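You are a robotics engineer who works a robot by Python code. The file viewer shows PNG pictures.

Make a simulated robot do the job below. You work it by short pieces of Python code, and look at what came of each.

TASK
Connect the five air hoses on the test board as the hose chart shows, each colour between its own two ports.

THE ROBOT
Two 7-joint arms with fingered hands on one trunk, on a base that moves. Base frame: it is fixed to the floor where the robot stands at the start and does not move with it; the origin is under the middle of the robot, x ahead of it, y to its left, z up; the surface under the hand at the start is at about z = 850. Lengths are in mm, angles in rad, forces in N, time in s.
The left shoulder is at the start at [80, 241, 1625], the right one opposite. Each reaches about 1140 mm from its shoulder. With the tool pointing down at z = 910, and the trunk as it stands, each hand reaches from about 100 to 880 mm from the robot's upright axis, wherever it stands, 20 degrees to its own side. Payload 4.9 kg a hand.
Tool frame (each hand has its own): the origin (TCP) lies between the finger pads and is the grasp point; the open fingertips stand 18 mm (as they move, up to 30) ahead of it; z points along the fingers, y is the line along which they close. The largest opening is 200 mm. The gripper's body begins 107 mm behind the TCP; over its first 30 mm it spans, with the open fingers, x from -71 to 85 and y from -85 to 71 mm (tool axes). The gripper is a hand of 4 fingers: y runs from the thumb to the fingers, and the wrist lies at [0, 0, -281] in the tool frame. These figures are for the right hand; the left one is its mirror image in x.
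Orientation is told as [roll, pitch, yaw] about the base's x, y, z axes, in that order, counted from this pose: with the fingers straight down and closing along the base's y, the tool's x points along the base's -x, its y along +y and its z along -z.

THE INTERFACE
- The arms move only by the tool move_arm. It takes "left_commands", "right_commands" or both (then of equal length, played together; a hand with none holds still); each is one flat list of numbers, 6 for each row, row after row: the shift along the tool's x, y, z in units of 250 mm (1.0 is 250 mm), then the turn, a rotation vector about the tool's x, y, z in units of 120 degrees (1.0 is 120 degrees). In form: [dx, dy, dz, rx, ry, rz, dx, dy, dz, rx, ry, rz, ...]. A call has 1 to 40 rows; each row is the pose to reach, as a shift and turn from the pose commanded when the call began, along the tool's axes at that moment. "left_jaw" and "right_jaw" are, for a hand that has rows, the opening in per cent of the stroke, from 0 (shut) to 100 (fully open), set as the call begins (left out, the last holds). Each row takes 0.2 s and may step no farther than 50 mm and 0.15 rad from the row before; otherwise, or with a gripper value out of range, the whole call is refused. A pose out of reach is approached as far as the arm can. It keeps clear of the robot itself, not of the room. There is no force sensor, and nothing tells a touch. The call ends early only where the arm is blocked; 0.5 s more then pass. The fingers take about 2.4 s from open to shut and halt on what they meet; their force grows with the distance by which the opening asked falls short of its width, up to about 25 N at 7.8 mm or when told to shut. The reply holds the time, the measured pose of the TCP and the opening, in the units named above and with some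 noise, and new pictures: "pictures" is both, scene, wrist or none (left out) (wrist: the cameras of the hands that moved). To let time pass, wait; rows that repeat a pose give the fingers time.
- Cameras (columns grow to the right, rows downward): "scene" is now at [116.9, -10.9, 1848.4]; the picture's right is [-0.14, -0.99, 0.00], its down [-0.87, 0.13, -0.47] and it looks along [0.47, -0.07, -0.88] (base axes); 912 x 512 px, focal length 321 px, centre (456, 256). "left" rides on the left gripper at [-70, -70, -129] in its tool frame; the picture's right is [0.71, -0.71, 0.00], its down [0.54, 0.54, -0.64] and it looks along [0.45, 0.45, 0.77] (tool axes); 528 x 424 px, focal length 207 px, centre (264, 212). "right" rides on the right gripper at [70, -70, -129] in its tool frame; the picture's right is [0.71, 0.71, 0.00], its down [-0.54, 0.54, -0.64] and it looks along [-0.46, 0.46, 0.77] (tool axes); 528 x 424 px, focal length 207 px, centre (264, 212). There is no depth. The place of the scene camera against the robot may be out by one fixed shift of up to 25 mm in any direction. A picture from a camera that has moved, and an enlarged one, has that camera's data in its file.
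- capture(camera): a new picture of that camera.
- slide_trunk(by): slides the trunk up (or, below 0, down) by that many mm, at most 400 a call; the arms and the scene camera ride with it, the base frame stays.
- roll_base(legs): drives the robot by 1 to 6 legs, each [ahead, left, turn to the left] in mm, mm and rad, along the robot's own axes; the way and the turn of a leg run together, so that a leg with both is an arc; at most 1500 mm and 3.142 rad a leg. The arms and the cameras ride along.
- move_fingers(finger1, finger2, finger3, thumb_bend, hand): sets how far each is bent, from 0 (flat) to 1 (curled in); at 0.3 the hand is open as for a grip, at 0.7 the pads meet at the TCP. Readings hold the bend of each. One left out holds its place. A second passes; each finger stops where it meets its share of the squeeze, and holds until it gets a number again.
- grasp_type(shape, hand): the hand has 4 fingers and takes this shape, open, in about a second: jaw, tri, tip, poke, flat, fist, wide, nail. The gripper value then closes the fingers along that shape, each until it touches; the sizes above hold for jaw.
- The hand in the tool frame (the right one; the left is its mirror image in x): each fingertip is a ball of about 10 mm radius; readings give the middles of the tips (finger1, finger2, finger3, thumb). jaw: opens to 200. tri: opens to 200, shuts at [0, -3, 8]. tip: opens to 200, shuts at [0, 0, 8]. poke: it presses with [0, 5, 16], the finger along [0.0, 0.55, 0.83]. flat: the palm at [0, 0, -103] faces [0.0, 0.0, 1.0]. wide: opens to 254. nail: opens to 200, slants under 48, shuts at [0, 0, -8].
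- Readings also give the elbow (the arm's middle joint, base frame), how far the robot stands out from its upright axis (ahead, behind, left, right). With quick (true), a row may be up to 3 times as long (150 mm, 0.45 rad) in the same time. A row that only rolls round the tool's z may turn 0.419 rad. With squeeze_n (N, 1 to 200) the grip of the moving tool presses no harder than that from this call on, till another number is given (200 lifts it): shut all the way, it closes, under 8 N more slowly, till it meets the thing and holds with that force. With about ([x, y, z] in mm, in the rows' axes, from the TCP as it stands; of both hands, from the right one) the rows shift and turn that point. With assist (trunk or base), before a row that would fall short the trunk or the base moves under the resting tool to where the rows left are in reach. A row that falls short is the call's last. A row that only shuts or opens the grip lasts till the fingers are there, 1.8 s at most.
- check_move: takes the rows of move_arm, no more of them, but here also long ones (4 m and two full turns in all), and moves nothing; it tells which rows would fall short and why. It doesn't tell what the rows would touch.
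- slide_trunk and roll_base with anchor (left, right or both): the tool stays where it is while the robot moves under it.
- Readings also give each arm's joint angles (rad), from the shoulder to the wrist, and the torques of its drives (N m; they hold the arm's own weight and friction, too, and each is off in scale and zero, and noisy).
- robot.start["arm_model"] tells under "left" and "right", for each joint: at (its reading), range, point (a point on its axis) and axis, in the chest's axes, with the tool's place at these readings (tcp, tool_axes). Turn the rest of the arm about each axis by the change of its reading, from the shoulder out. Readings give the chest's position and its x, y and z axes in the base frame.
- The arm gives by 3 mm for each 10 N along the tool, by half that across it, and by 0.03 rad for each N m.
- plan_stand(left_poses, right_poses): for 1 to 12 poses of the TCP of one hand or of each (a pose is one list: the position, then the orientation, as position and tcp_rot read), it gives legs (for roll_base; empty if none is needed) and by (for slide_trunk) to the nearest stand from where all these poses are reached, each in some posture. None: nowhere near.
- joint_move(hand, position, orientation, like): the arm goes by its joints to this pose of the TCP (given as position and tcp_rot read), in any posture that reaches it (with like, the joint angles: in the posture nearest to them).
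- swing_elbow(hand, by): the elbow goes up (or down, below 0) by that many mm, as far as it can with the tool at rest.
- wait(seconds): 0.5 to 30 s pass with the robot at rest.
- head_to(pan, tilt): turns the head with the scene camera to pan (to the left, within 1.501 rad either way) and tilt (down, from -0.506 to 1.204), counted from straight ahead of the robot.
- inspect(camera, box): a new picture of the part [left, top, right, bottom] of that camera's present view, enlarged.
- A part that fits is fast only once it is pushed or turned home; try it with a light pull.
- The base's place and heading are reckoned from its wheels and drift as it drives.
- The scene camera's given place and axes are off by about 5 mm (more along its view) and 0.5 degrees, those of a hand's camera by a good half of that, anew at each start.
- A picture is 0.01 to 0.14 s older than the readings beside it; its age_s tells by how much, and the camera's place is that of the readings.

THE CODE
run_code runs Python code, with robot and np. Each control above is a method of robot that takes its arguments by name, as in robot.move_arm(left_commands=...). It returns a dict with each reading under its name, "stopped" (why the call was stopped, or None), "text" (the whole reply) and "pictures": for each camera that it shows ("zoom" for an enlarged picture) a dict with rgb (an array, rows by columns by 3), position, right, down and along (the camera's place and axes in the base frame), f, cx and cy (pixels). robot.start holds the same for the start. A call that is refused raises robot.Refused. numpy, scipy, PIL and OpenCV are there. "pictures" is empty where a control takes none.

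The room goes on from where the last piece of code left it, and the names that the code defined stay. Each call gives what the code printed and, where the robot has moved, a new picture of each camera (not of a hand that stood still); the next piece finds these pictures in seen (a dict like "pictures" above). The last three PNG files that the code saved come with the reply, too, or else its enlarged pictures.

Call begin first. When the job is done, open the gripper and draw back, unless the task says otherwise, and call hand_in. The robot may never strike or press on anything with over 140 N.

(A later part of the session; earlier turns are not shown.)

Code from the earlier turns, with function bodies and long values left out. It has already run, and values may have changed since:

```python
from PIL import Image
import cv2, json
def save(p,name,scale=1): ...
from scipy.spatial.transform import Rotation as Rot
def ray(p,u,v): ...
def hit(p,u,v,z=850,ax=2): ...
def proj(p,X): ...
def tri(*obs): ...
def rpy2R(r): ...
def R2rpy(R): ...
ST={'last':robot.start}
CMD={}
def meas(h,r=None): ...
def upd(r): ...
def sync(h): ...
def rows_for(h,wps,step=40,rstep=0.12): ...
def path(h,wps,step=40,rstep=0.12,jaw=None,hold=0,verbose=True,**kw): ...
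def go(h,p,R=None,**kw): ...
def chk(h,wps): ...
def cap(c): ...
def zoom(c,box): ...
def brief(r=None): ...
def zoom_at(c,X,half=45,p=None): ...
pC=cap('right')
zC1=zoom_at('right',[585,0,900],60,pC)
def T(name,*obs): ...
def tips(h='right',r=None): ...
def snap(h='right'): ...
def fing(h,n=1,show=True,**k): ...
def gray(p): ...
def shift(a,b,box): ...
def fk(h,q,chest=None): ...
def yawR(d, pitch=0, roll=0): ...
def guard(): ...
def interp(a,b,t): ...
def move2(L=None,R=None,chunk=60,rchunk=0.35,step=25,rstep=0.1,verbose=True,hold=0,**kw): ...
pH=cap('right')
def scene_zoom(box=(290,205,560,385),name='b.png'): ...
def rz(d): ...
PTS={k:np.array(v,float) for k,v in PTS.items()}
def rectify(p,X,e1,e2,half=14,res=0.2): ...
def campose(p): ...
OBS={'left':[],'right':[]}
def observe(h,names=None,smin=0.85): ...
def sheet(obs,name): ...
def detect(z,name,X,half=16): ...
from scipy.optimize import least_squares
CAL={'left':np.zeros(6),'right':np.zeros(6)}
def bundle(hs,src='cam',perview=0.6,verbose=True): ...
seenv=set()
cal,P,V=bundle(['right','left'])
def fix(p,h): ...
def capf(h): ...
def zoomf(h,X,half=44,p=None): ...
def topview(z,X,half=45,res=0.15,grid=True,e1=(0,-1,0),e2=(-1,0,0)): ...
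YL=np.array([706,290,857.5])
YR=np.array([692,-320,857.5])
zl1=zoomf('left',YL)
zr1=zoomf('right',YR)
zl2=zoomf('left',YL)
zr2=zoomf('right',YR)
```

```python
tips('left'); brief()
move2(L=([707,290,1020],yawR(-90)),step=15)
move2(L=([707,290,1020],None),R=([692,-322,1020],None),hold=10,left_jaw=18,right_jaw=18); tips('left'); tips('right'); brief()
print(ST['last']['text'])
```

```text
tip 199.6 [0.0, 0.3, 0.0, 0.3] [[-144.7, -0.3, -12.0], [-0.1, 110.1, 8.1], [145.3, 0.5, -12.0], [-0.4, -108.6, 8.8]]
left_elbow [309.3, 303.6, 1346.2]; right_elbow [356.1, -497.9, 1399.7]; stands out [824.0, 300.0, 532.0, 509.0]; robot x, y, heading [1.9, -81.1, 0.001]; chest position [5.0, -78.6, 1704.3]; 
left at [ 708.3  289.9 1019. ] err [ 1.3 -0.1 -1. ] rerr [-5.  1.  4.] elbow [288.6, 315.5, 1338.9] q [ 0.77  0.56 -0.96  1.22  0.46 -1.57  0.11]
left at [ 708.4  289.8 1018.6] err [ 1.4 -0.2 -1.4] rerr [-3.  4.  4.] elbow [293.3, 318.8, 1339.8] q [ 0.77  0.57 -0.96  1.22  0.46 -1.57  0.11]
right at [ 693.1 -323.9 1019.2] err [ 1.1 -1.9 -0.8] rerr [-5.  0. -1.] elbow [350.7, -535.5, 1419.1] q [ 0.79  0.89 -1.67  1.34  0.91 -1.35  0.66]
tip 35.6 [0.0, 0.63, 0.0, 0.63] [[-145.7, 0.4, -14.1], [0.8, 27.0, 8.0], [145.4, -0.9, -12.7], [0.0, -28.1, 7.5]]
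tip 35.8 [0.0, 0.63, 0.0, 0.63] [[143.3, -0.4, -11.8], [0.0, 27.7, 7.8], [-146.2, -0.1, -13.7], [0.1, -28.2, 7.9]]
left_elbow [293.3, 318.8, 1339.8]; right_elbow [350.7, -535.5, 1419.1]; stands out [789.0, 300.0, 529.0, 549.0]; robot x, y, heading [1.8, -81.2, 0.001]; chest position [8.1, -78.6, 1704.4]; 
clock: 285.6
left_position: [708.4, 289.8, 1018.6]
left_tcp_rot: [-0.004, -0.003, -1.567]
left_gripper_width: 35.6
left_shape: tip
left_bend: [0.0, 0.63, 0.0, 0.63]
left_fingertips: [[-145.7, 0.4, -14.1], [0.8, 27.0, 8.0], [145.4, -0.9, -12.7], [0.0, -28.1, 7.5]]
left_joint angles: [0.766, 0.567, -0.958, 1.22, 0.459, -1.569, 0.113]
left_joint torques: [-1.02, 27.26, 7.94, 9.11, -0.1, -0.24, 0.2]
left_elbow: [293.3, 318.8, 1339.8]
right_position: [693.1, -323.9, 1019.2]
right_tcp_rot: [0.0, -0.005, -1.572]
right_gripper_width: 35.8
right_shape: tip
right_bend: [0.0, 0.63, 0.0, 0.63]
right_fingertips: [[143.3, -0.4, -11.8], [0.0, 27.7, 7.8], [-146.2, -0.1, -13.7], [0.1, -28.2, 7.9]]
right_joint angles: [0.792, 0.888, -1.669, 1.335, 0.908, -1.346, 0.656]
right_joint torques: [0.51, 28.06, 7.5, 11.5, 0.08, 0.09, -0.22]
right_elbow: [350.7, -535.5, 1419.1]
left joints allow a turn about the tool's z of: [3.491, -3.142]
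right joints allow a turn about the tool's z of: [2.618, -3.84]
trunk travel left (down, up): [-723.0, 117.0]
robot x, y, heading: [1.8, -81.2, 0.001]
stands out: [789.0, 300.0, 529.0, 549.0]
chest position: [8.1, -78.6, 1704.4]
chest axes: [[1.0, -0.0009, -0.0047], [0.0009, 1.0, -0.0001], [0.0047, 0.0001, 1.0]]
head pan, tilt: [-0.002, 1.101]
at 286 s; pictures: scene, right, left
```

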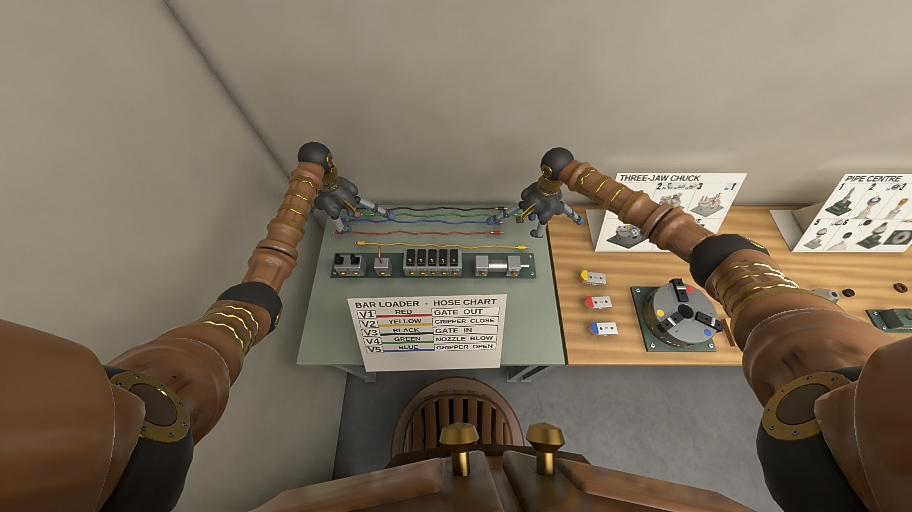

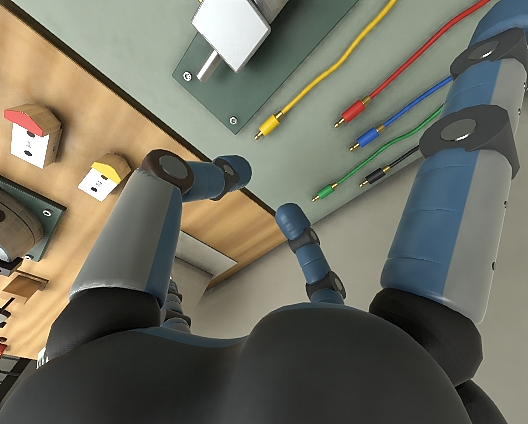

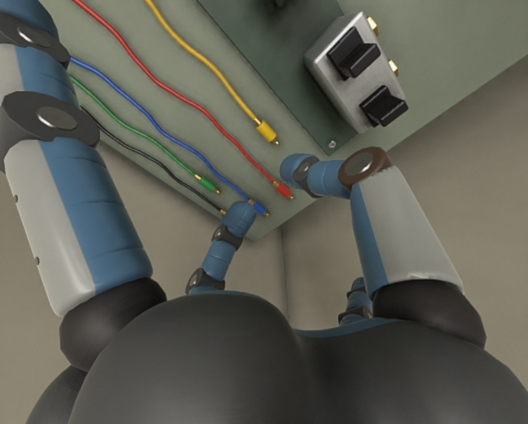

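```python
def hand_spheres(h,w=20,f1=(145,-12),f3=(145,-12)):
    S=[]
    def finger(dirv,tip,name):
        B=np.array([55.,-112]); Tp=np.array(tip,float); d=np.linalg.norm(Tp-B); l1,l2=70,66
        d_=min(d,l1+l2-0.01); a=(l1*l1-l2*l2+d_*d_)/(2*d_); hh=np.sqrt(max(l1*l1-a*a,0)); e=(Tp-B)/d; n=np.array([e[1],-e[0]])
        K=B+e*a+n*hh
        for A_,B_,r0,r1 in ((B,K,14,13),(K,Tp,12,10.5)):
            for t in np.linspace(0,1,8):
                q=A_+(B_-A_)*t; S.append((dirv[0]*q[0],dirv[1]*q[0],q[1],r0+(r1-r0)*t,name))
    sx=1 if h=='right' else -1
    finger((0,1),(w/2+10,8),'f2'); finger((0,-1),(w/2+10,8),'th'); finger((sx,0),f1,'f1'); finger((-sx,0),f3,'f3')
    for a in range(8): S.append((42*np.cos(a*np.pi/4),42*np.sin(a*np.pi/4),-135,32,'palm'))
    for z in (-170,-200,-230,-260): S.append((0,0,z,40,'neck'))
    S.append((0,0,-281,48,'wrist')); S.append((70*sx,-70,-135,24,'cam'))
    return np.array([s[:4] for s in S],float),[s[4] for s in S]
BOX={'plate':(570,667,-355,380,800,858),'grip':(574,623,259,348,850,927),'jaws':(585,612,266,342,920,971),'noz':(574,620,165,211,850,927),'tube':(592,637,184,192,920,979),
 'man':(574,648,-86,112,850,927),'coil':(580,642,-76,101,920,951),'cylO':(574,623,-180,-134,850,927),'cylI':(574,623,-290,-244,850,927),'barrel':(578,620,-244,-180,870,918),'rod':(592,604,-322,-290,890,902),
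 'table':(270,888,-2000,440,700,850),'backwall':(905,1200,-2000,2000,0,3000),'leftwall':(-500,1200,538,900,0,3000),'chuckjaws':(380,620,-640,-500,850,885),'sign2':(680,900,-1000,-545,850,1125)}
CARD={'xb':255,'y0':-212,'y1':214,'struts':[-128,126]}
def card_dist(P):
    xb=CARD['xb']; a=np.array([xb,850.]); b=np.array([xb+153,1118.]); Q=P[:,[0,2]]
    t=np.clip((Q-a)@(b-a)/((b-a)@(b-a)),0,1); d=np.linalg.norm(Q-(a+t[:,None]*(b-a)),axis=1)-3
    dy=np.maximum(np.maximum(CARD['y0']-P[:,1],P[:,1]-CARD['y1']),0); D=np.hypot(np.maximum(d,0),dy)
    for ys in CARD['struts']:
        e=(P[:,0]-(xb+190-0.3*(P[:,2]-853)))*0.96; e=np.maximum(np.maximum(e,P[:,2]-1070),0)
        D=np.minimum(D,np.hypot(e,np.maximum(np.abs(P[:,1]-ys)-3,0)))
    return D
def clearance(h,p,R,w=20,skip=(),**k):
    S,nm=hand_spheres(h,w,**k); P=np.array(p)+S[:,:3]@R.T; out=[]
    for n,b in BOX.items():
        if n in skip: continue
        lo=np.array(b[0::2]);hi=np.array(b[1::2])
        d=np.linalg.norm(np.maximum(np.maximum(lo-P,P-hi),0),axis=1)-S[:,3]; i=d.argmin(); out.append((round(float(d[i]),1),n,nm[i]))
    d=card_dist(P)-S[:,3]; i=d.argmin(); out.append((round(float(d[i]),1),'card',nm[i]))
    return sorted(out)
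def pathclear(h,wps,w=20,skip=(),start=None,**k):
    a=start or CMD[h]; best={}
    for (p,R) in wps:
        b=(np.array(p,float),a[1] if R is None else R)
        for t in np.linspace(0,1,15):
            for d,n,m in clearance(h,*interp(a,b,t),w,skip,**k):
                if n not in best or d<best[n][0]: best[n]=(d,n,m)
        a=b
    return sorted(best.values())[:4]
upd(robot.wait(seconds=1))
zl1=zoomf('left',YL); zr1=zoomf('right',YR)
print(pathclear('left',[([708,290,940],None),([708,290,869],None)],36))
print(pathclear('right',[([692,-328,940],None),([692,-328,869],None)],36))
move2(L=([708,290,940],yawR(-90)),R=([692,-328,940],yawR(-90)),hold=2); upd(robot.wait(seconds=1))
zl2=zoomf('left',YL); zr2=zoomf('right',YR)
Image.fromarray(np.vstack([np.hstack([topview(zl1,YL),topview(zr1,YR)]),np.hstack([topview(zl2,YL),topview(zr2,YR)])])).save('a.png')
```

```text
[(0.5, 'table', 'f2'), (1.8, 'plate', 'th'), (2.7, 'grip', 'th'), (13.5, 'tube', 'cam')]
[(-7.5, 'plate', 'th'), (0.5, 'table', 'f2'), (9.3, 'rod', 'th'), (24.9, 'cylI', 'th')]
left at [709.6 289.5 939. ] err [ 1.6 -0.5 -1. ] rerr [-3.  4.  4.] elbow [307.8, 304.4, 1345.3] q [ 0.67  0.58 -0.94  0.97  0.47 -1.36  0.08]
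right at [ 692.8 -330.3  940.8] err [ 0.8 -2.3  0.8] rerr [-5.  0. -1.] elbow [352.7, -503.7, 1400.3] q [ 0.71  0.83 -1.68  1.11  0.91 -1.19  0.58]
at 290 s; pictures: scene, right, left, a.png
```

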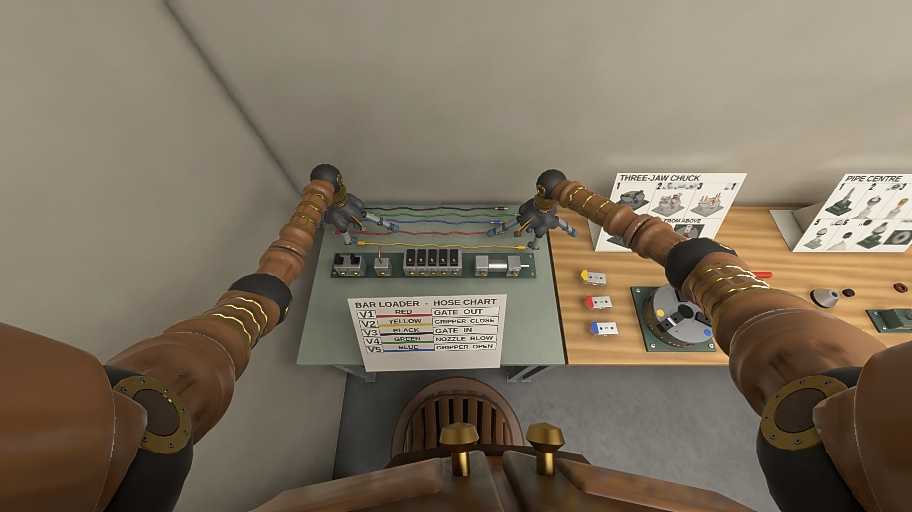

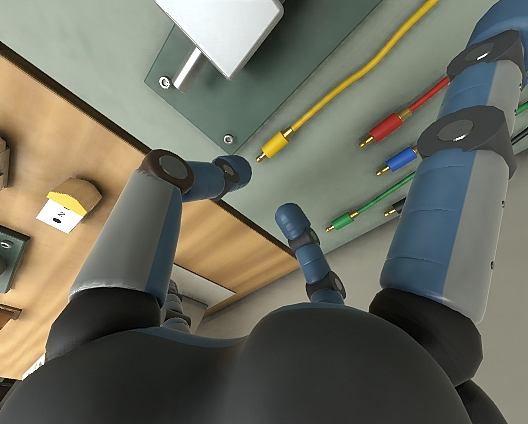

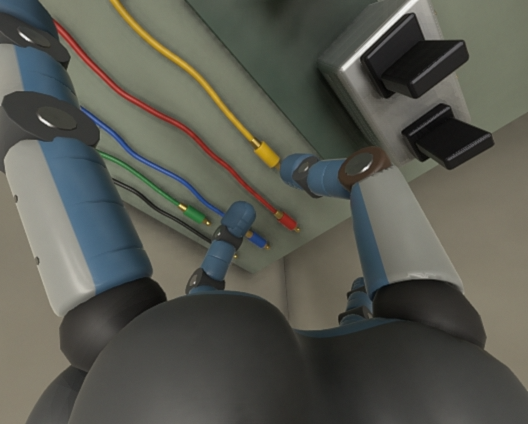

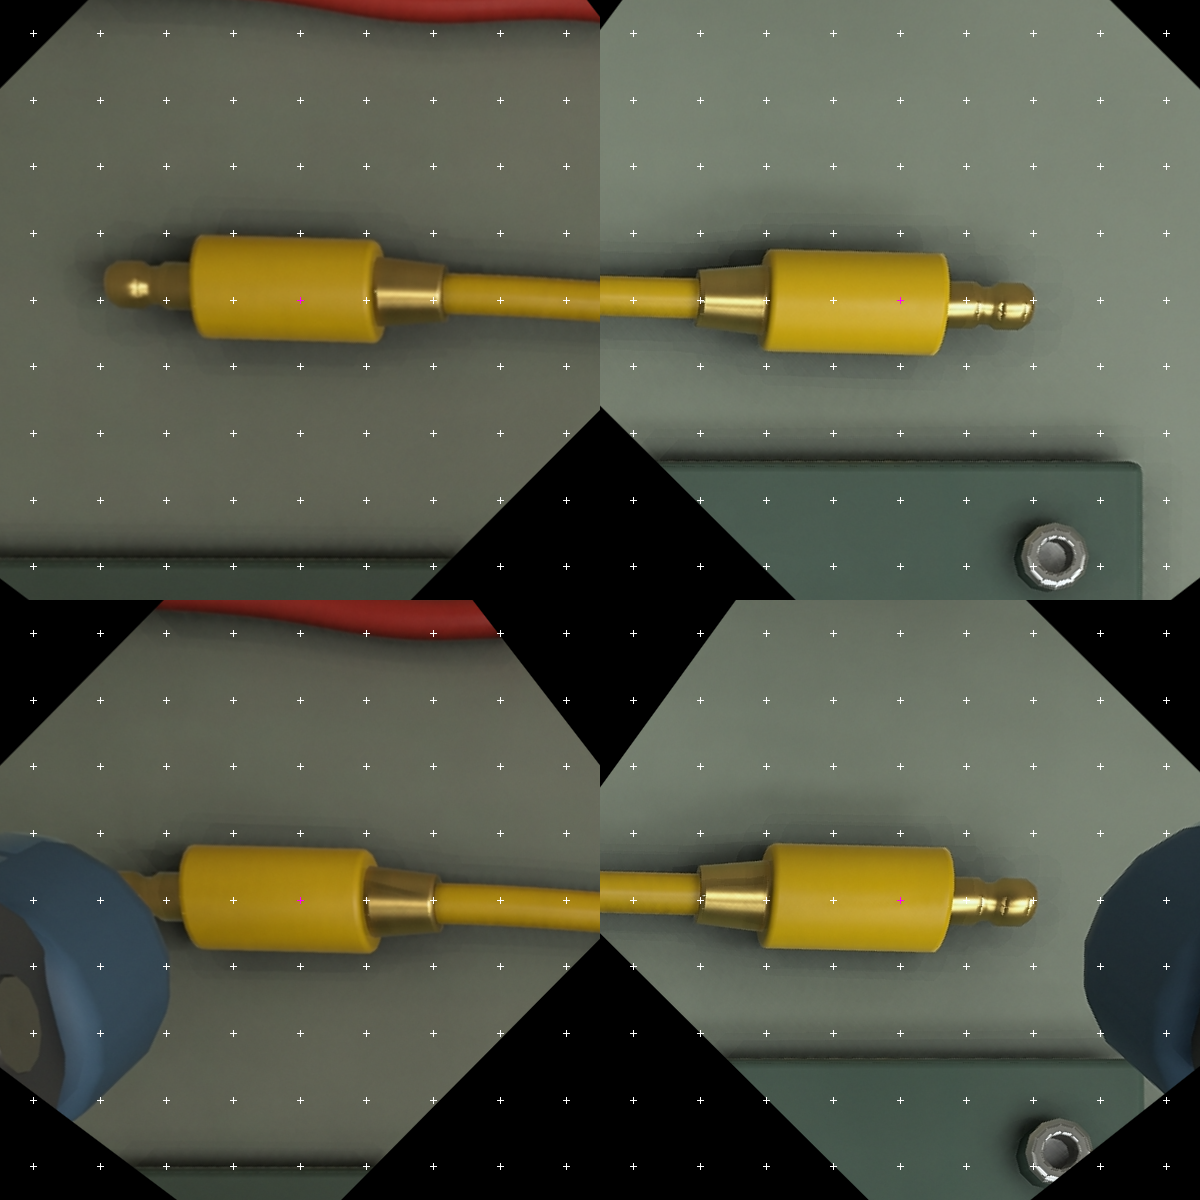

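```python
Ry=yawR(-91.5)
move2(L=([707,290.5,900],Ry),R=([697,-311.5,900],Ry),hold=5,left_jaw=14,right_jaw=15)
move2(L=([706,290.5,877],Ry),R=([696.5,-311.5,877],Ry),step=6,hold=2); tips('left'); tips('right')
move2(R=([704,-311.5,875],Ry),step=2,hold=1)
move2(L=([706,290.5,871],Ry),R=([707,-311.5,871],Ry),step=2,hold=2); tips('left'); tips('right')
upd(robot.wait(seconds=0.5))
def handzoom(h,half=60):
    p,R=meas(h); return zoomf(h,p+R@[0,0,10],half)
Image.fromarray(np.hstack([np.asarray(handzoom(h)['rgb']) for h in ('left','right')])).save('a.png')
```

```text
left at [705.9 290.9 900.1] err [-1.1  0.4  0.1] rerr [-6.  1.  6.] elbow [320.7, 291.1, 1348.3] q [ 0.62  0.59 -0.92  0.83  0.49 -1.25  0.03]
right at [ 698.7 -314.5  899.2] err [ 1.7 -3.  -0.8] rerr [-5. -4. -3.] elbow [364.2, -468.0, 1389.3] q [ 0.6   0.79 -1.63  0.94  0.91 -1.11  0.56]
left at [706.3 290.5 875.8] err [ 0.3  0.  -1.2] rerr [-6.  1.  6.] elbow [333.4, 282.0, 1351.4] q [ 0.56  0.62 -0.9   0.71  0.52 -1.17  0.  ]
right at [ 698.  -313.6  877. ] err [ 1.5 -2.1  0. ] rerr [-5. -4. -3.] elbow [366.0, -448.4, 1386.8] q [ 0.54  0.78 -1.6   0.84  0.92 -1.06  0.52]
tip 28.2 [0.0, 0.64, 0.0, 0.64] [[-146.0, 0.3, -13.3], [0.4, 23.7, 7.4], [144.9, 0.0, -13.3], [-0.2, -23.3, 7.6]]
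tip 30.1 [0.0, 0.64, 0.0, 0.64] [[145.7, 0.5, -12.3], [-0.7, 24.9, 7.7], [-146.2, -0.1, -13.7], [-0.3, -24.8, 7.6]]
right at [ 705.  -313.   874.5] err [ 1.  -1.5 -0.5] rerr [-5. -2. -3.] elbow [376.9, -434.5, 1387.7] q [ 0.5   0.78 -1.57  0.79  0.94 -1.04  0.49]
left at [705.8 290.1 870.1] err [-0.2 -0.4 -0.9] rerr [-6.  1.  6.] elbow [336.2, 278.2, 1355.1] q [ 0.54  0.62 -0.89  0.67  0.52 -1.14 -0.  ]
right at [ 707.6 -313.8  870.1] err [ 0.6 -2.3 -0.9] rerr [-5. -2. -3.] elbow [379.1, -429.4, 1388.5] q [ 0.48  0.78 -1.56  0.75  0.96 -1.03  0.48]
tip 28.2 [0.0, 0.64, 0.0, 0.64] [[-146.0, 0.3, -13.3], [0.4, 23.7, 7.4], [144.9, 0.0, -13.3], [-0.2, -23.3, 7.6]]
tip 30.1 [0.0, 0.64, 0.0, 0.64] [[145.7, 0.5, -12.3], [-0.7, 24.9, 7.7], [-146.2, -0.1, -13.7], [-0.3, -24.8, 7.6]]
at 296 s; pictures: scene, right, left, a.png
```

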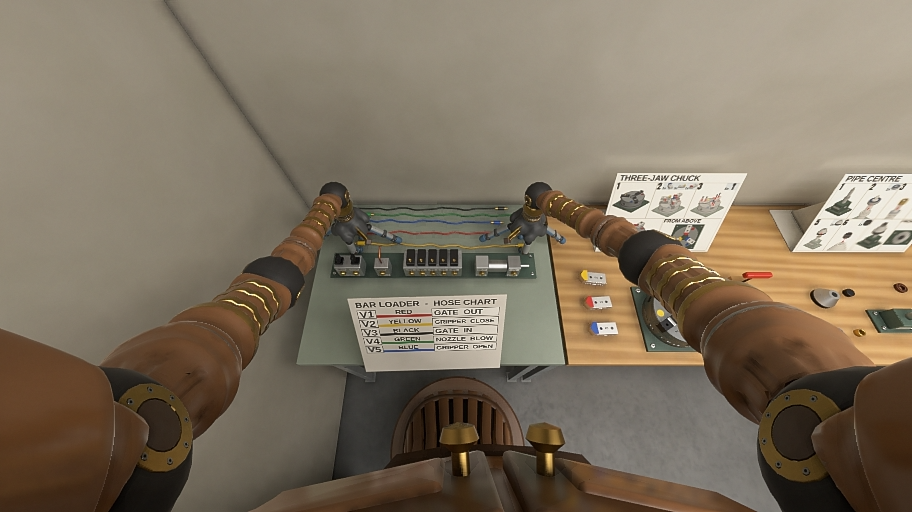

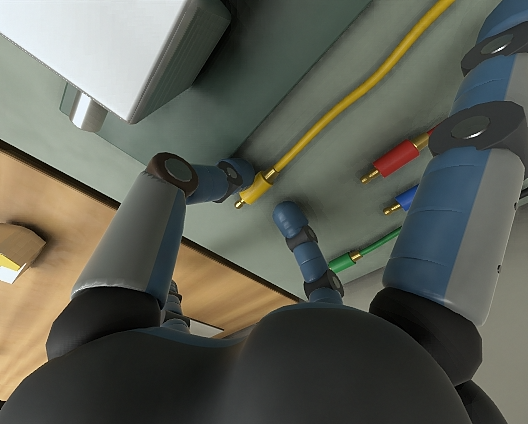

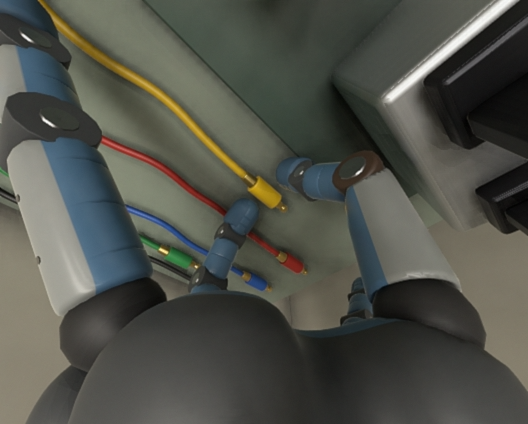

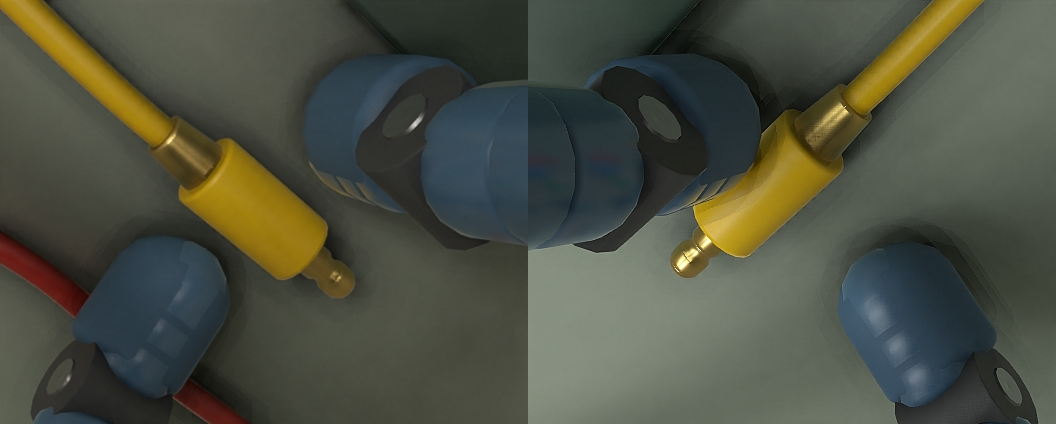

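```python
move2(L=([706,290.5,868],Ry),R=([707,-310.5,868],Ry),step=1,hold=2); tips('left'); tips('right')
move2(L=CMD['left'],R=CMD['right'],hold=8,left_jaw=3,right_jaw=3); tips('left'); tips('right')
i1=np.hstack([np.asarray(handzoom(h,44)['rgb']) for h in ('left','right')])
move2(L=([706,285,895],Ry),R=([707,-305,895],Ry),step=5,hold=3); tips('left'); tips('right')
i2=np.hstack([np.asarray(handzoom(h,44)['rgb']) for h in ('left','right')])
Image.fromarray(np.vstack([i1,i2])).save('a.png')
```

```text
left at [707.4 290.1 869.8] err [ 1.4 -0.4  1.8] rerr [-4.  1.  5.] elbow [346.1, 274.8, 1362.3] q [ 0.52  0.63 -0.89  0.64  0.54 -1.13 -0.01]
right at [ 707.  -311.2  868.6] err [ 0.  -0.7  0.6] rerr [-3. -2. -3.] elbow [378.9, -424.5, 1387.5] q [ 0.46  0.78 -1.56  0.74  0.96 -1.02  0.47]
tip 28.4 [0.0, 0.65, 0.0, 0.64] [[-146.0, 0.3, -13.3], [-0.4, 22.3, 8.6], [144.9, 0.0, -13.3], [-0.2, -23.3, 7.6]]
tip 30.5 [0.0, 0.64, 0.0, 0.64] [[145.7, 0.5, -12.3], [-0.1, 23.6, 8.0], [-146.2, -0.1, -13.7], [-0.2, -24.0, 7.8]]
left at [707.5 290.8 868.3] err [1.5 0.3 0.3] rerr [-9.  1.  3.] elbow [341.7, 275.6, 1355.2] q [ 0.52  0.63 -0.89  0.64  0.54 -1.13 -0.01]
right at [ 707.5 -311.3  868.7] err [ 0.5 -0.8  0.7] rerr [-3. -2. -3.] elbow [378.0, -426.4, 1383.6] q [ 0.47  0.78 -1.56  0.74  0.96 -1.02  0.47]
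tip 14.7 [0.22, 0.7, 0.25, 0.67] [[-122.2, -0.1, 3.9], [0.5, 13.0, 6.1], [117.3, -0.2, 6.8], [0.9, -13.4, 6.3]]
tip 16.9 [0.25, 0.7, 0.26, 0.67] [[119.0, 0.3, 5.6], [-0.6, 11.3, 4.2], [-114.5, -0.4, 7.1], [0.1, -13.0, 5.7]]
left at [706.4 283.3 894.6] err [ 0.4 -1.7 -0.4] rerr [-5. -1.  4.] elbow [321.9, 291.6, 1351.1] q [ 0.61  0.6  -0.96  0.81  0.52 -1.23  0.04]
right at [ 707.3 -306.1  894.4] err [ 0.3 -1.1 -0.6] rerr [-5. -2. -3.] elbow [378.2, -448.1, 1392.3] q [ 0.53  0.8  -1.61  0.87  0.94 -1.08  0.54]
tip 14.8 [0.25, 0.7, 0.26, 0.67] [[-117.3, -0.4, 5.9], [0.5, 13.0, 6.1], [115.3, -0.3, 6.1], [0.9, -13.4, 6.3]]
tip 16.8 [0.26, 0.7, 0.26, 0.67] [[115.9, 0.2, 5.9], [-0.6, 11.3, 4.2], [-114.5, -0.4, 7.1], [0.1, -13.0, 5.7]]
at 302 s; pictures: scene, right, left, a.png
```

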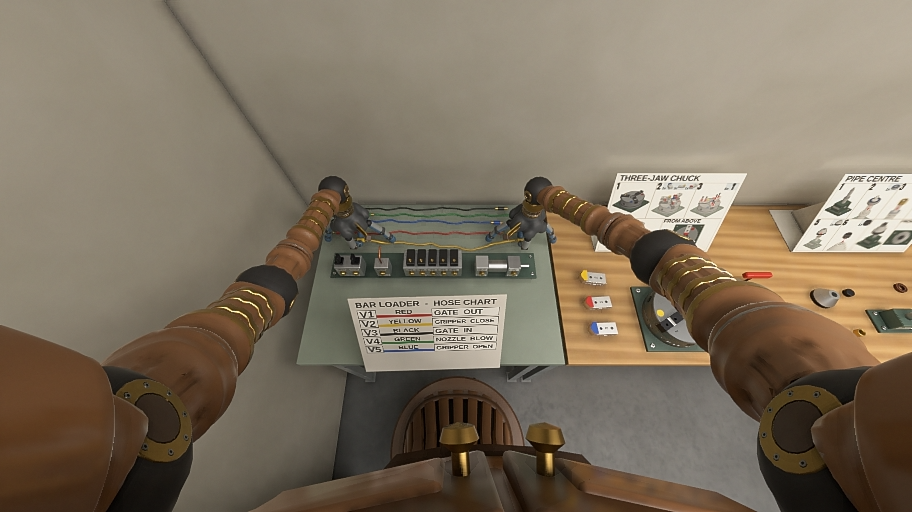

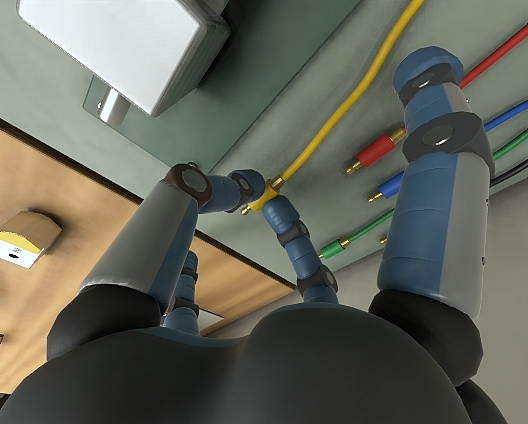

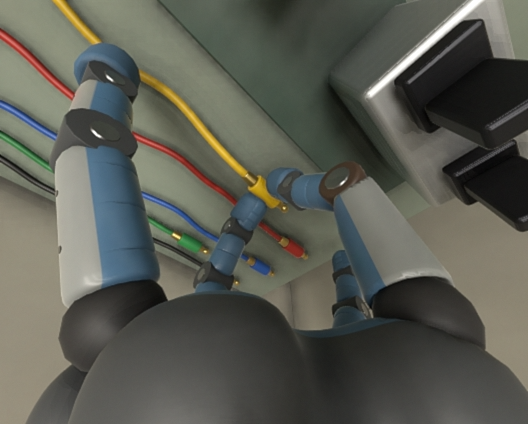

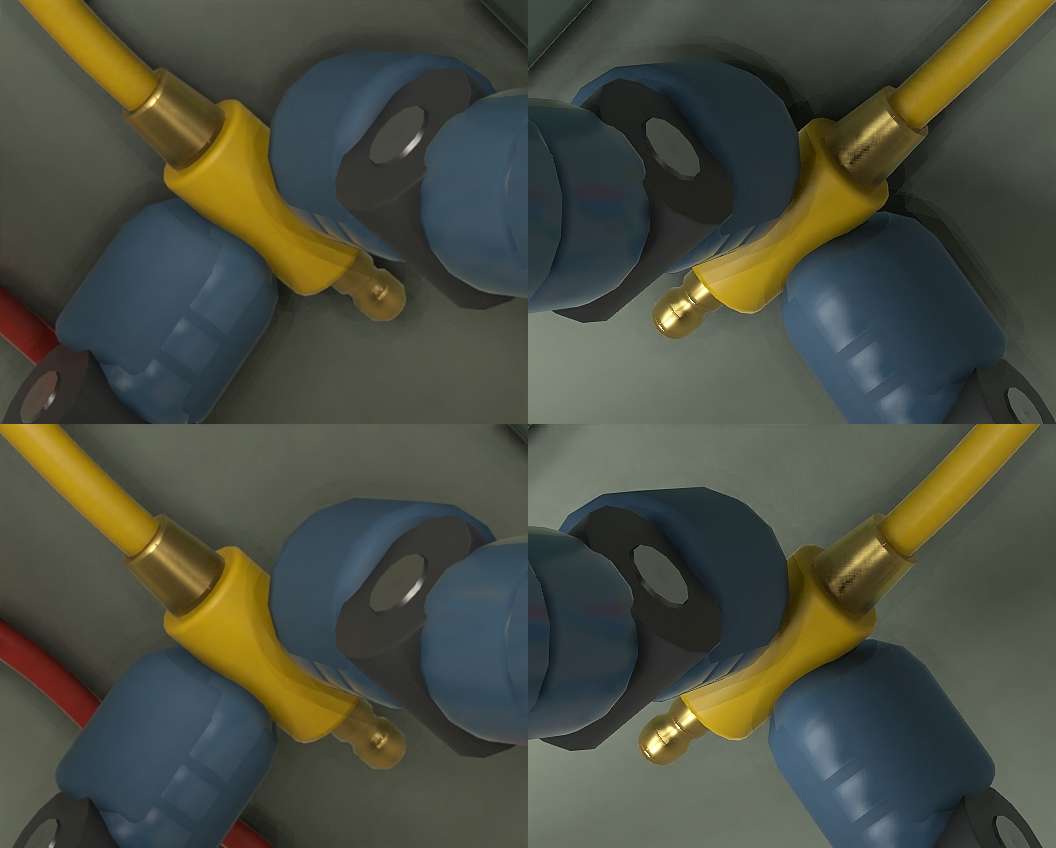

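```python
fing('right',3,finger3=0.0); fing('left',3,finger3=0.0)
i3=np.hstack([np.asarray(handzoom(h,44)['rgb']) for h in ('left','right')])
move2(L=([700,270,960],Ry),R=([700,-290,960],Ry),step=10,hold=3); tips('left'); tips('right')
i4=np.hstack([np.asarray(handzoom(h,44)['rgb']) for h in ('left','right')])
Image.fromarray(np.vstack([i3,i4])).save('a.png')
```

```text
fingers 101.9 [0.26, 0.7, 0.07, 0.67] [[115.9, 0.2, 5.9], [-0.6, 11.3, 4.2], [-139.2, -0.1, -8.5], [0.1, -13.0, 5.7]]
fingers 101.0 [0.26, 0.7, 0.03, 0.67] [[-114.8, 0.3, 5.9], [0.5, 13.0, 6.1], [140.5, -0.1, -10.5], [0.9, -13.4, 6.3]]
left at [700.2 270.5 959.3] err [ 0.2  0.5 -0.7] rerr [-5. -1.  4.] elbow [290.5, 301.2, 1332.1] q [ 0.72  0.54 -0.97  1.11  0.44 -1.44  0.1 ]
right at [ 700.8 -291.7  959.6] err [ 0.8 -1.7 -0.4] rerr [-5. -2. -3.] elbow [366.0, -493.1, 1403.7] q [ 0.66  0.84 -1.65  1.14  0.9  -1.23  0.66]
fingers 101.0 [0.26, 0.7, 0.03, 0.67] [[-114.8, 0.3, 5.9], [0.5, 13.0, 6.1], [140.5, -0.1, -10.5], [0.9, -13.4, 6.3]]
fingers 101.9 [0.26, 0.7, 0.07, 0.67] [[115.9, 0.2, 5.9], [-0.6, 11.3, 4.2], [-139.2, -0.1, -8.5], [0.1, -13.0, 5.7]]
at 311 s; pictures: scene, right, left, a.png
```

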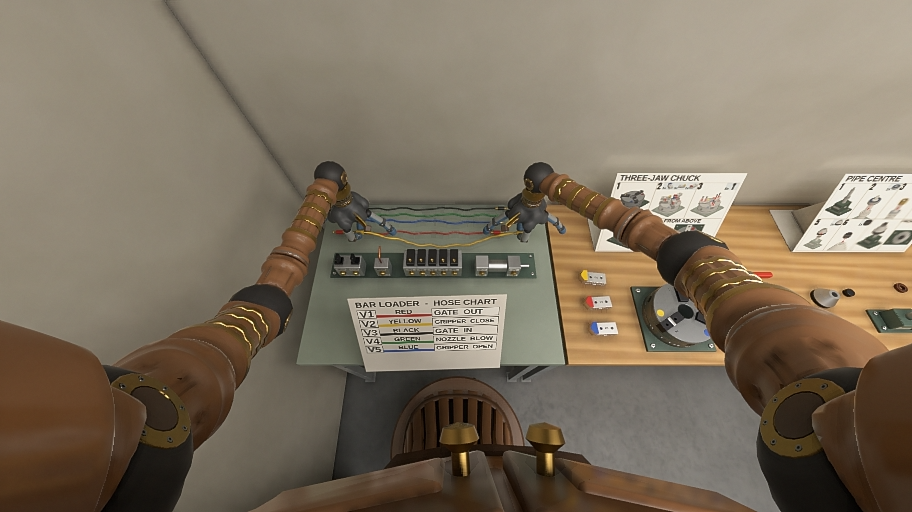

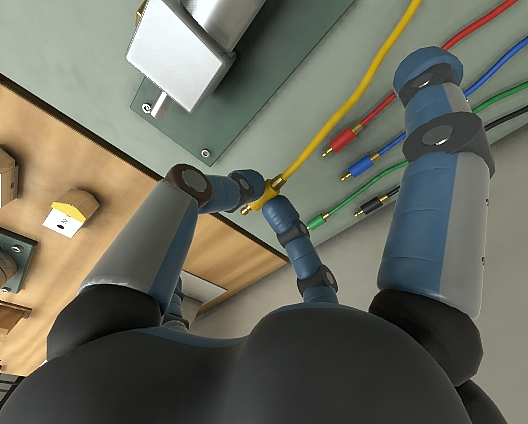

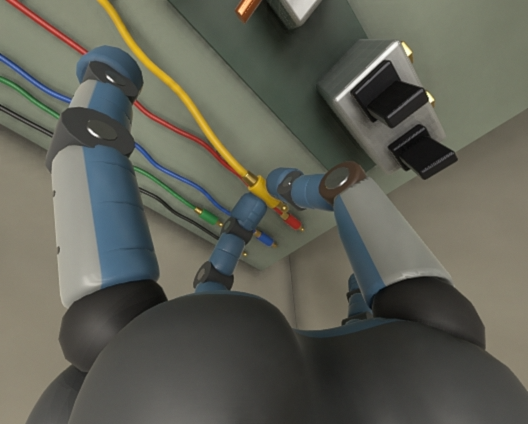

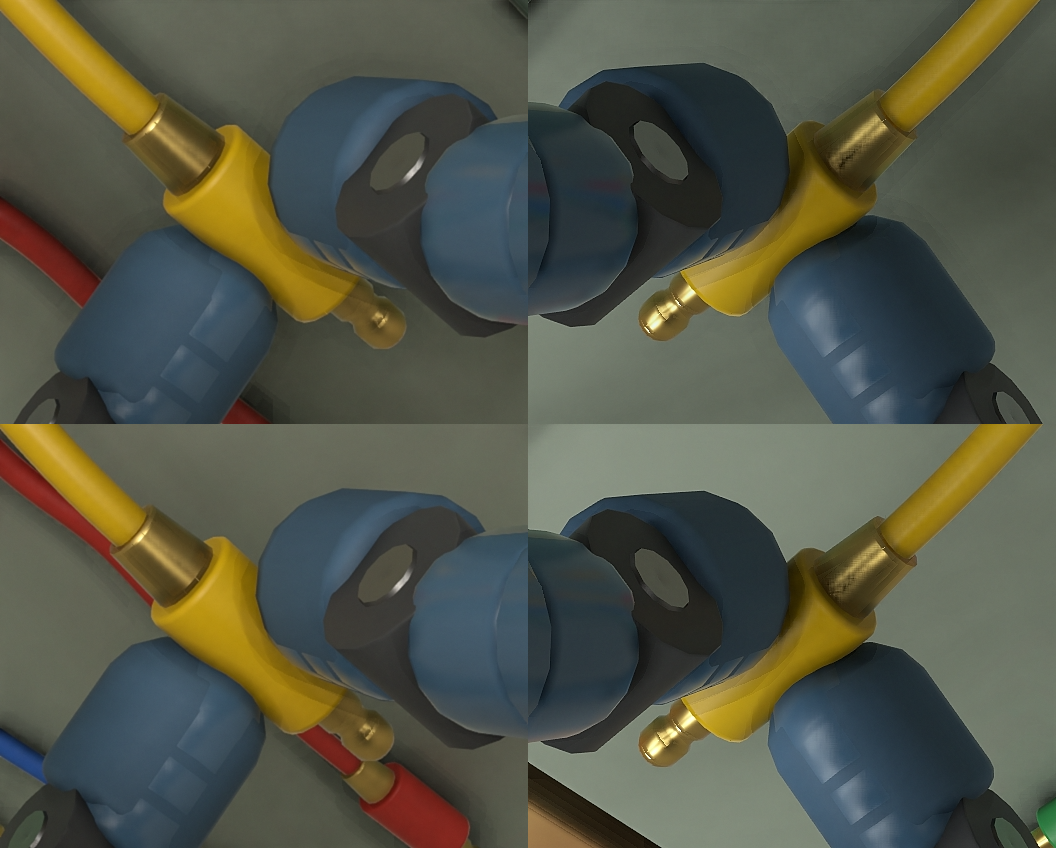

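```python
CAMT={'right':(np.array([70,-70,-129.]),None),'left':(np.array([-70,-70,-129.]),None)}
def cam_in_tool(h):
    # nominal camera pose in tool frame, averaged from the calibration views, then calibrated
    cs=[];Rs=[];sv=set()
    for o in OBS[h]:
        if o['view'] in sv: continue
        sv.add(o['view']); c,A=o['cam']; cs.append(o['tcp'][1].T@(c-o['tcp'][0])); Rs.append(o['tcp'][1].T@A)
    c=np.mean(cs,0); A=Rot.from_matrix(Rs).mean().as_matrix(); print(h,'mean cam',c)
    c=(c+CAMT[h][0]*2)/3
    return c+A@CAL[h][:3],A@Rot.from_rotvec(CAL[h][3:]/1000).as_matrix()
CT={h:cam_in_tool(h) for h in ('left','right')}
def intool(p,h):
    q=dict(p); q['position']=CT[h][0]; q['right'],q['down'],q['along']=CT[h][1].T; return q
q=intool(pH,'right')
for n,(u,v) in dict(k1=(472.5,125),k2=(501.5,45)).items(): print(n,[hit(q,u,v,y,1) for y in (-10,-12,-14)])
print('thumb knuckles',hit(q,161,158,11,0),hit(q,220,162,10,0))
pBf=fix(pC,'right')
pcf=fix(zC1,'right')
for n,(u,v) in dict(coil5_rearR=(100,412),coil5_rearL=(200,510),coil5_frontR=(294,212),body_rearR=(45,365),body_frontR=(274,108)).items(): print(n,hit(pcf,u/2,v/2,947 if 'coil' in n else 926))
print('button5',hit(pcf,296/2,315/2,949.5))
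```

```text
left mean cam [ -69.54  -70.11 -129.32]
right mean cam [  69.19  -70.02 -128.71]
k1 [array([101.85, -10.  , -63.66]), array([100.81, -12.  , -65.88]), array([ 99.76, -14.  , -68.11])]
k2 [array([128.79, -10.  , -36.23]), array([126.85, -12.  , -39.36]), array([124.92, -14.  , -42.49])]
thumb knuckles [ 11.   -73.91 -47.89] [ 10.   -48.52 -13.81]
coil5_rearR [634.12 -76.72 947.  ]
coil5_rearL [634.92 -49.51 947.  ]
coil5_frontR [580.71 -75.18 947.  ]
body_rearR [642.07 -87.63 926.  ]
body_frontR [574.49 -87.14 926.  ]
button5 [592.96 -62.75 949.5 ]
at 311 s; pictures: none, as the robot has not moved
```

```python
BOX['coil']=(578,636,-78,103,920,948); BOX['man']=(574,643,-88,113,850,927)
_hs=hand_spheres
def hand_spheres(h,w=20,f1=(145,-12),f3=(145,-12)):
    S,nm=_hs(h,w,f1,f3); nm=np.array(nm); sx=1 if h=='right' else -1
    for name,tip,s in (('f1',f1,sx),('f3',f3,-sx)):
        if tip[0]>140:
            pts=np.array([(55,-112),(101,-65),(127,-39),(145,-12)],float); t=np.linspace(0,3,16)
            i=np.where(nm==name)[0]; S[i,0]=s*np.interp(t,range(4),pts[:,0]); S[i,2]=np.interp(t,range(4),pts[:,1]); S[i,3]=np.interp(t,range(4),[14,13,12,10.5])
    return S,list(nm)
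HOLD=dict(w=14,f1=(115,6))
fing('right',3,finger3=0.0); fing('left',3,finger3=0.0)
wl=[([700,275,1100],Ry),([565,275,1100],Ry),([560,281,1065],yawR(-180))]
wr=[([700,-300,1100],Ry),([565,-300,1100],Ry),([560,-20,1065],yawR(0))]
print(pathclear('left',wl,**HOLD)); print(pathclear('right',wr,**HOLD))
move2(L=wl[0],R=wr[0],step=20,hold=3)
pl=cap('left'); pr=cap('right')
Image.fromarray(np.hstack([np.asarray(pl['rgb']),np.asarray(pr['rgb'])])).save('a.png')
zs=scene_zoom((270,130,610,370),'b.png')
```

```text
fingers 101.9 [0.26, 0.7, 0.0, 0.67] [[115.9, 0.2, 5.9], [-0.6, 11.3, 4.2], [-140.2, -0.2, -10.0], [0.1, -13.0, 5.7]]
fingers 101.0 [0.26, 0.7, 0.03, 0.67] [[-114.8, 0.3, 5.9], [0.5, 13.0, 6.1], [140.5, -0.1, -10.5], [0.9, -13.4, 6.3]]
[(29.0, 'jaws', np.str_('th')), (47.7, 'card', np.str_('f1')), (50.9, 'grip', np.str_('th')), (53.1, 'tube', np.str_('f1'))]
[(35.0, 'card', np.str_('f1')), (50.9, 'cylI', np.str_('th')), (72.5, 'barrel', np.str_('th')), (73.9, 'cylO', np.str_('f1'))]
left at [ 701.5  275.8 1101.4] err [1.5 0.8 1.4] rerr [-5. -1.  4.] elbow [282.5, 329.6, 1339.7] q [ 0.8   0.57 -0.95  1.44  0.47 -1.76  0.14]
right at [ 701.  -301.6 1099.8] err [ 1.  -1.6 -0.2] rerr [-5. -4. -3.] elbow [367.3, -548.7, 1447.2] q [ 0.78  0.96 -1.62  1.47  0.96 -1.47  0.77]
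at 322 s; pictures: scene, right, left, a.png, b.png
```

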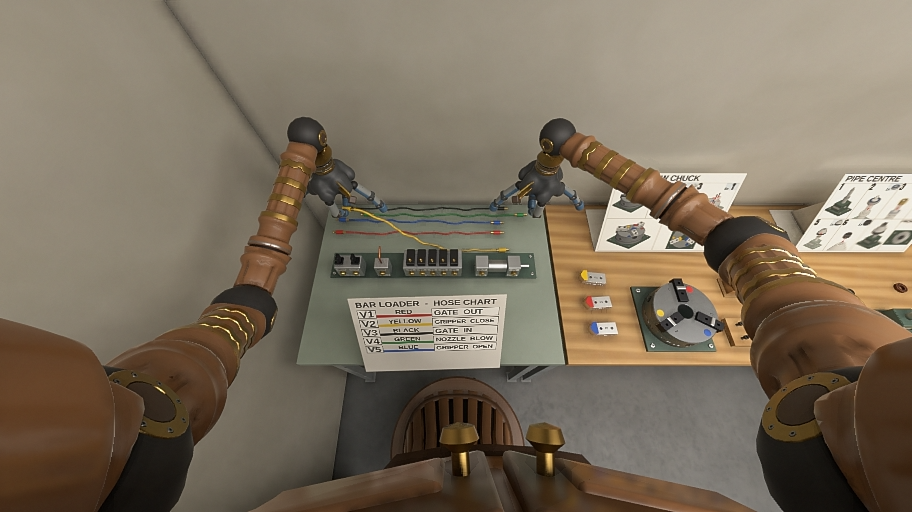

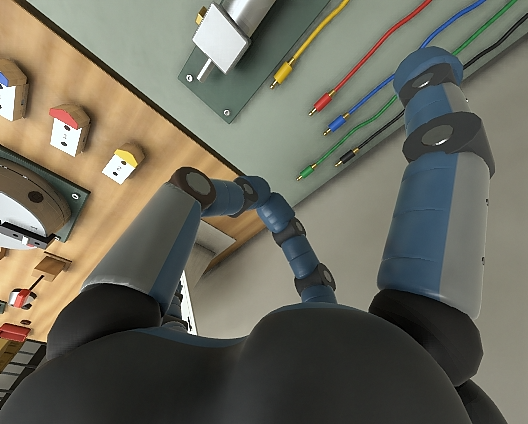

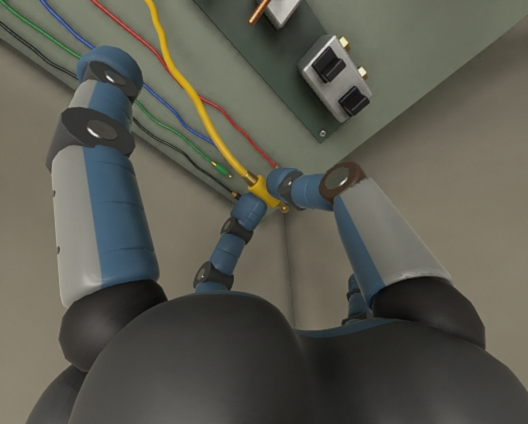

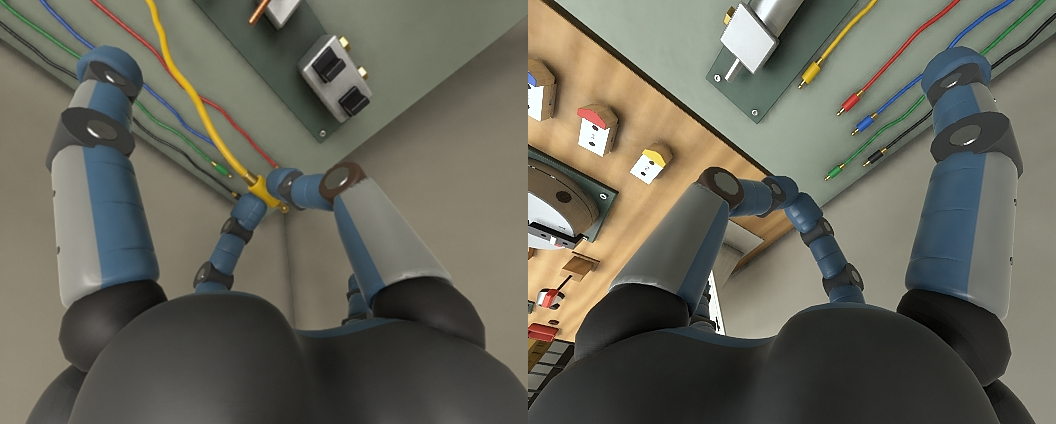

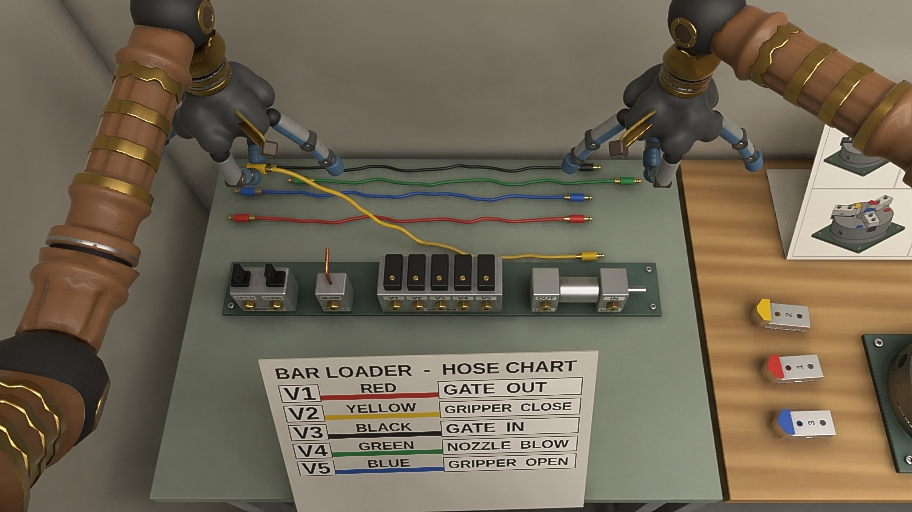

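```python
tips('left'); tips('right')
upd(robot.grasp_type(shape='tip',hand='right')); upd(robot.wait(seconds=1.5))
Rv=yawR(45,roll=32)
print(pathclear('right',[([690,-20,1120],Rv)],200))
move2(R=([690,-20,1120],Rv),hold=3); upd(robot.wait(seconds=0.5))
pl,Rl=meas('left')
zo=zoomf('right',pl+Rl@[0,0,0],44); zi=handzoom('left',44)
save(zo,'a.png',2); save(zi,'b.png',2)
```

```text
fingers 101.0 [0.26, 0.7, 0.03, 0.67] [[-114.8, 0.3, 5.9], [0.5, 13.0, 6.1], [140.5, -0.1, -10.5], [0.9, -13.4, 6.3]]
fingers 101.4 [0.26, 0.73, 0.0, 0.68] [[115.9, 0.2, 5.9], [0.3, 5.9, 0.8], [-140.2, -0.2, -10.0], [-0.4, -8.1, 2.9]]
[(60.4, 'backwall', np.str_('f3')), (89.5, 'sign2', np.str_('f3')), (122.1, 'coil', np.str_('f1')), (128.1, 'card', np.str_('f1'))]
right at [ 689.5  -19.5 1120.3] err [-0.5  0.5  0.3] rerr [-8. -0. -3.] elbow [435.4, -477.5, 1482.6] q [ 0.52  1.06 -1.76  1.4   1.46 -0.88 -1.54]
at 332 s; pictures: scene, right, a.png, b.png
```

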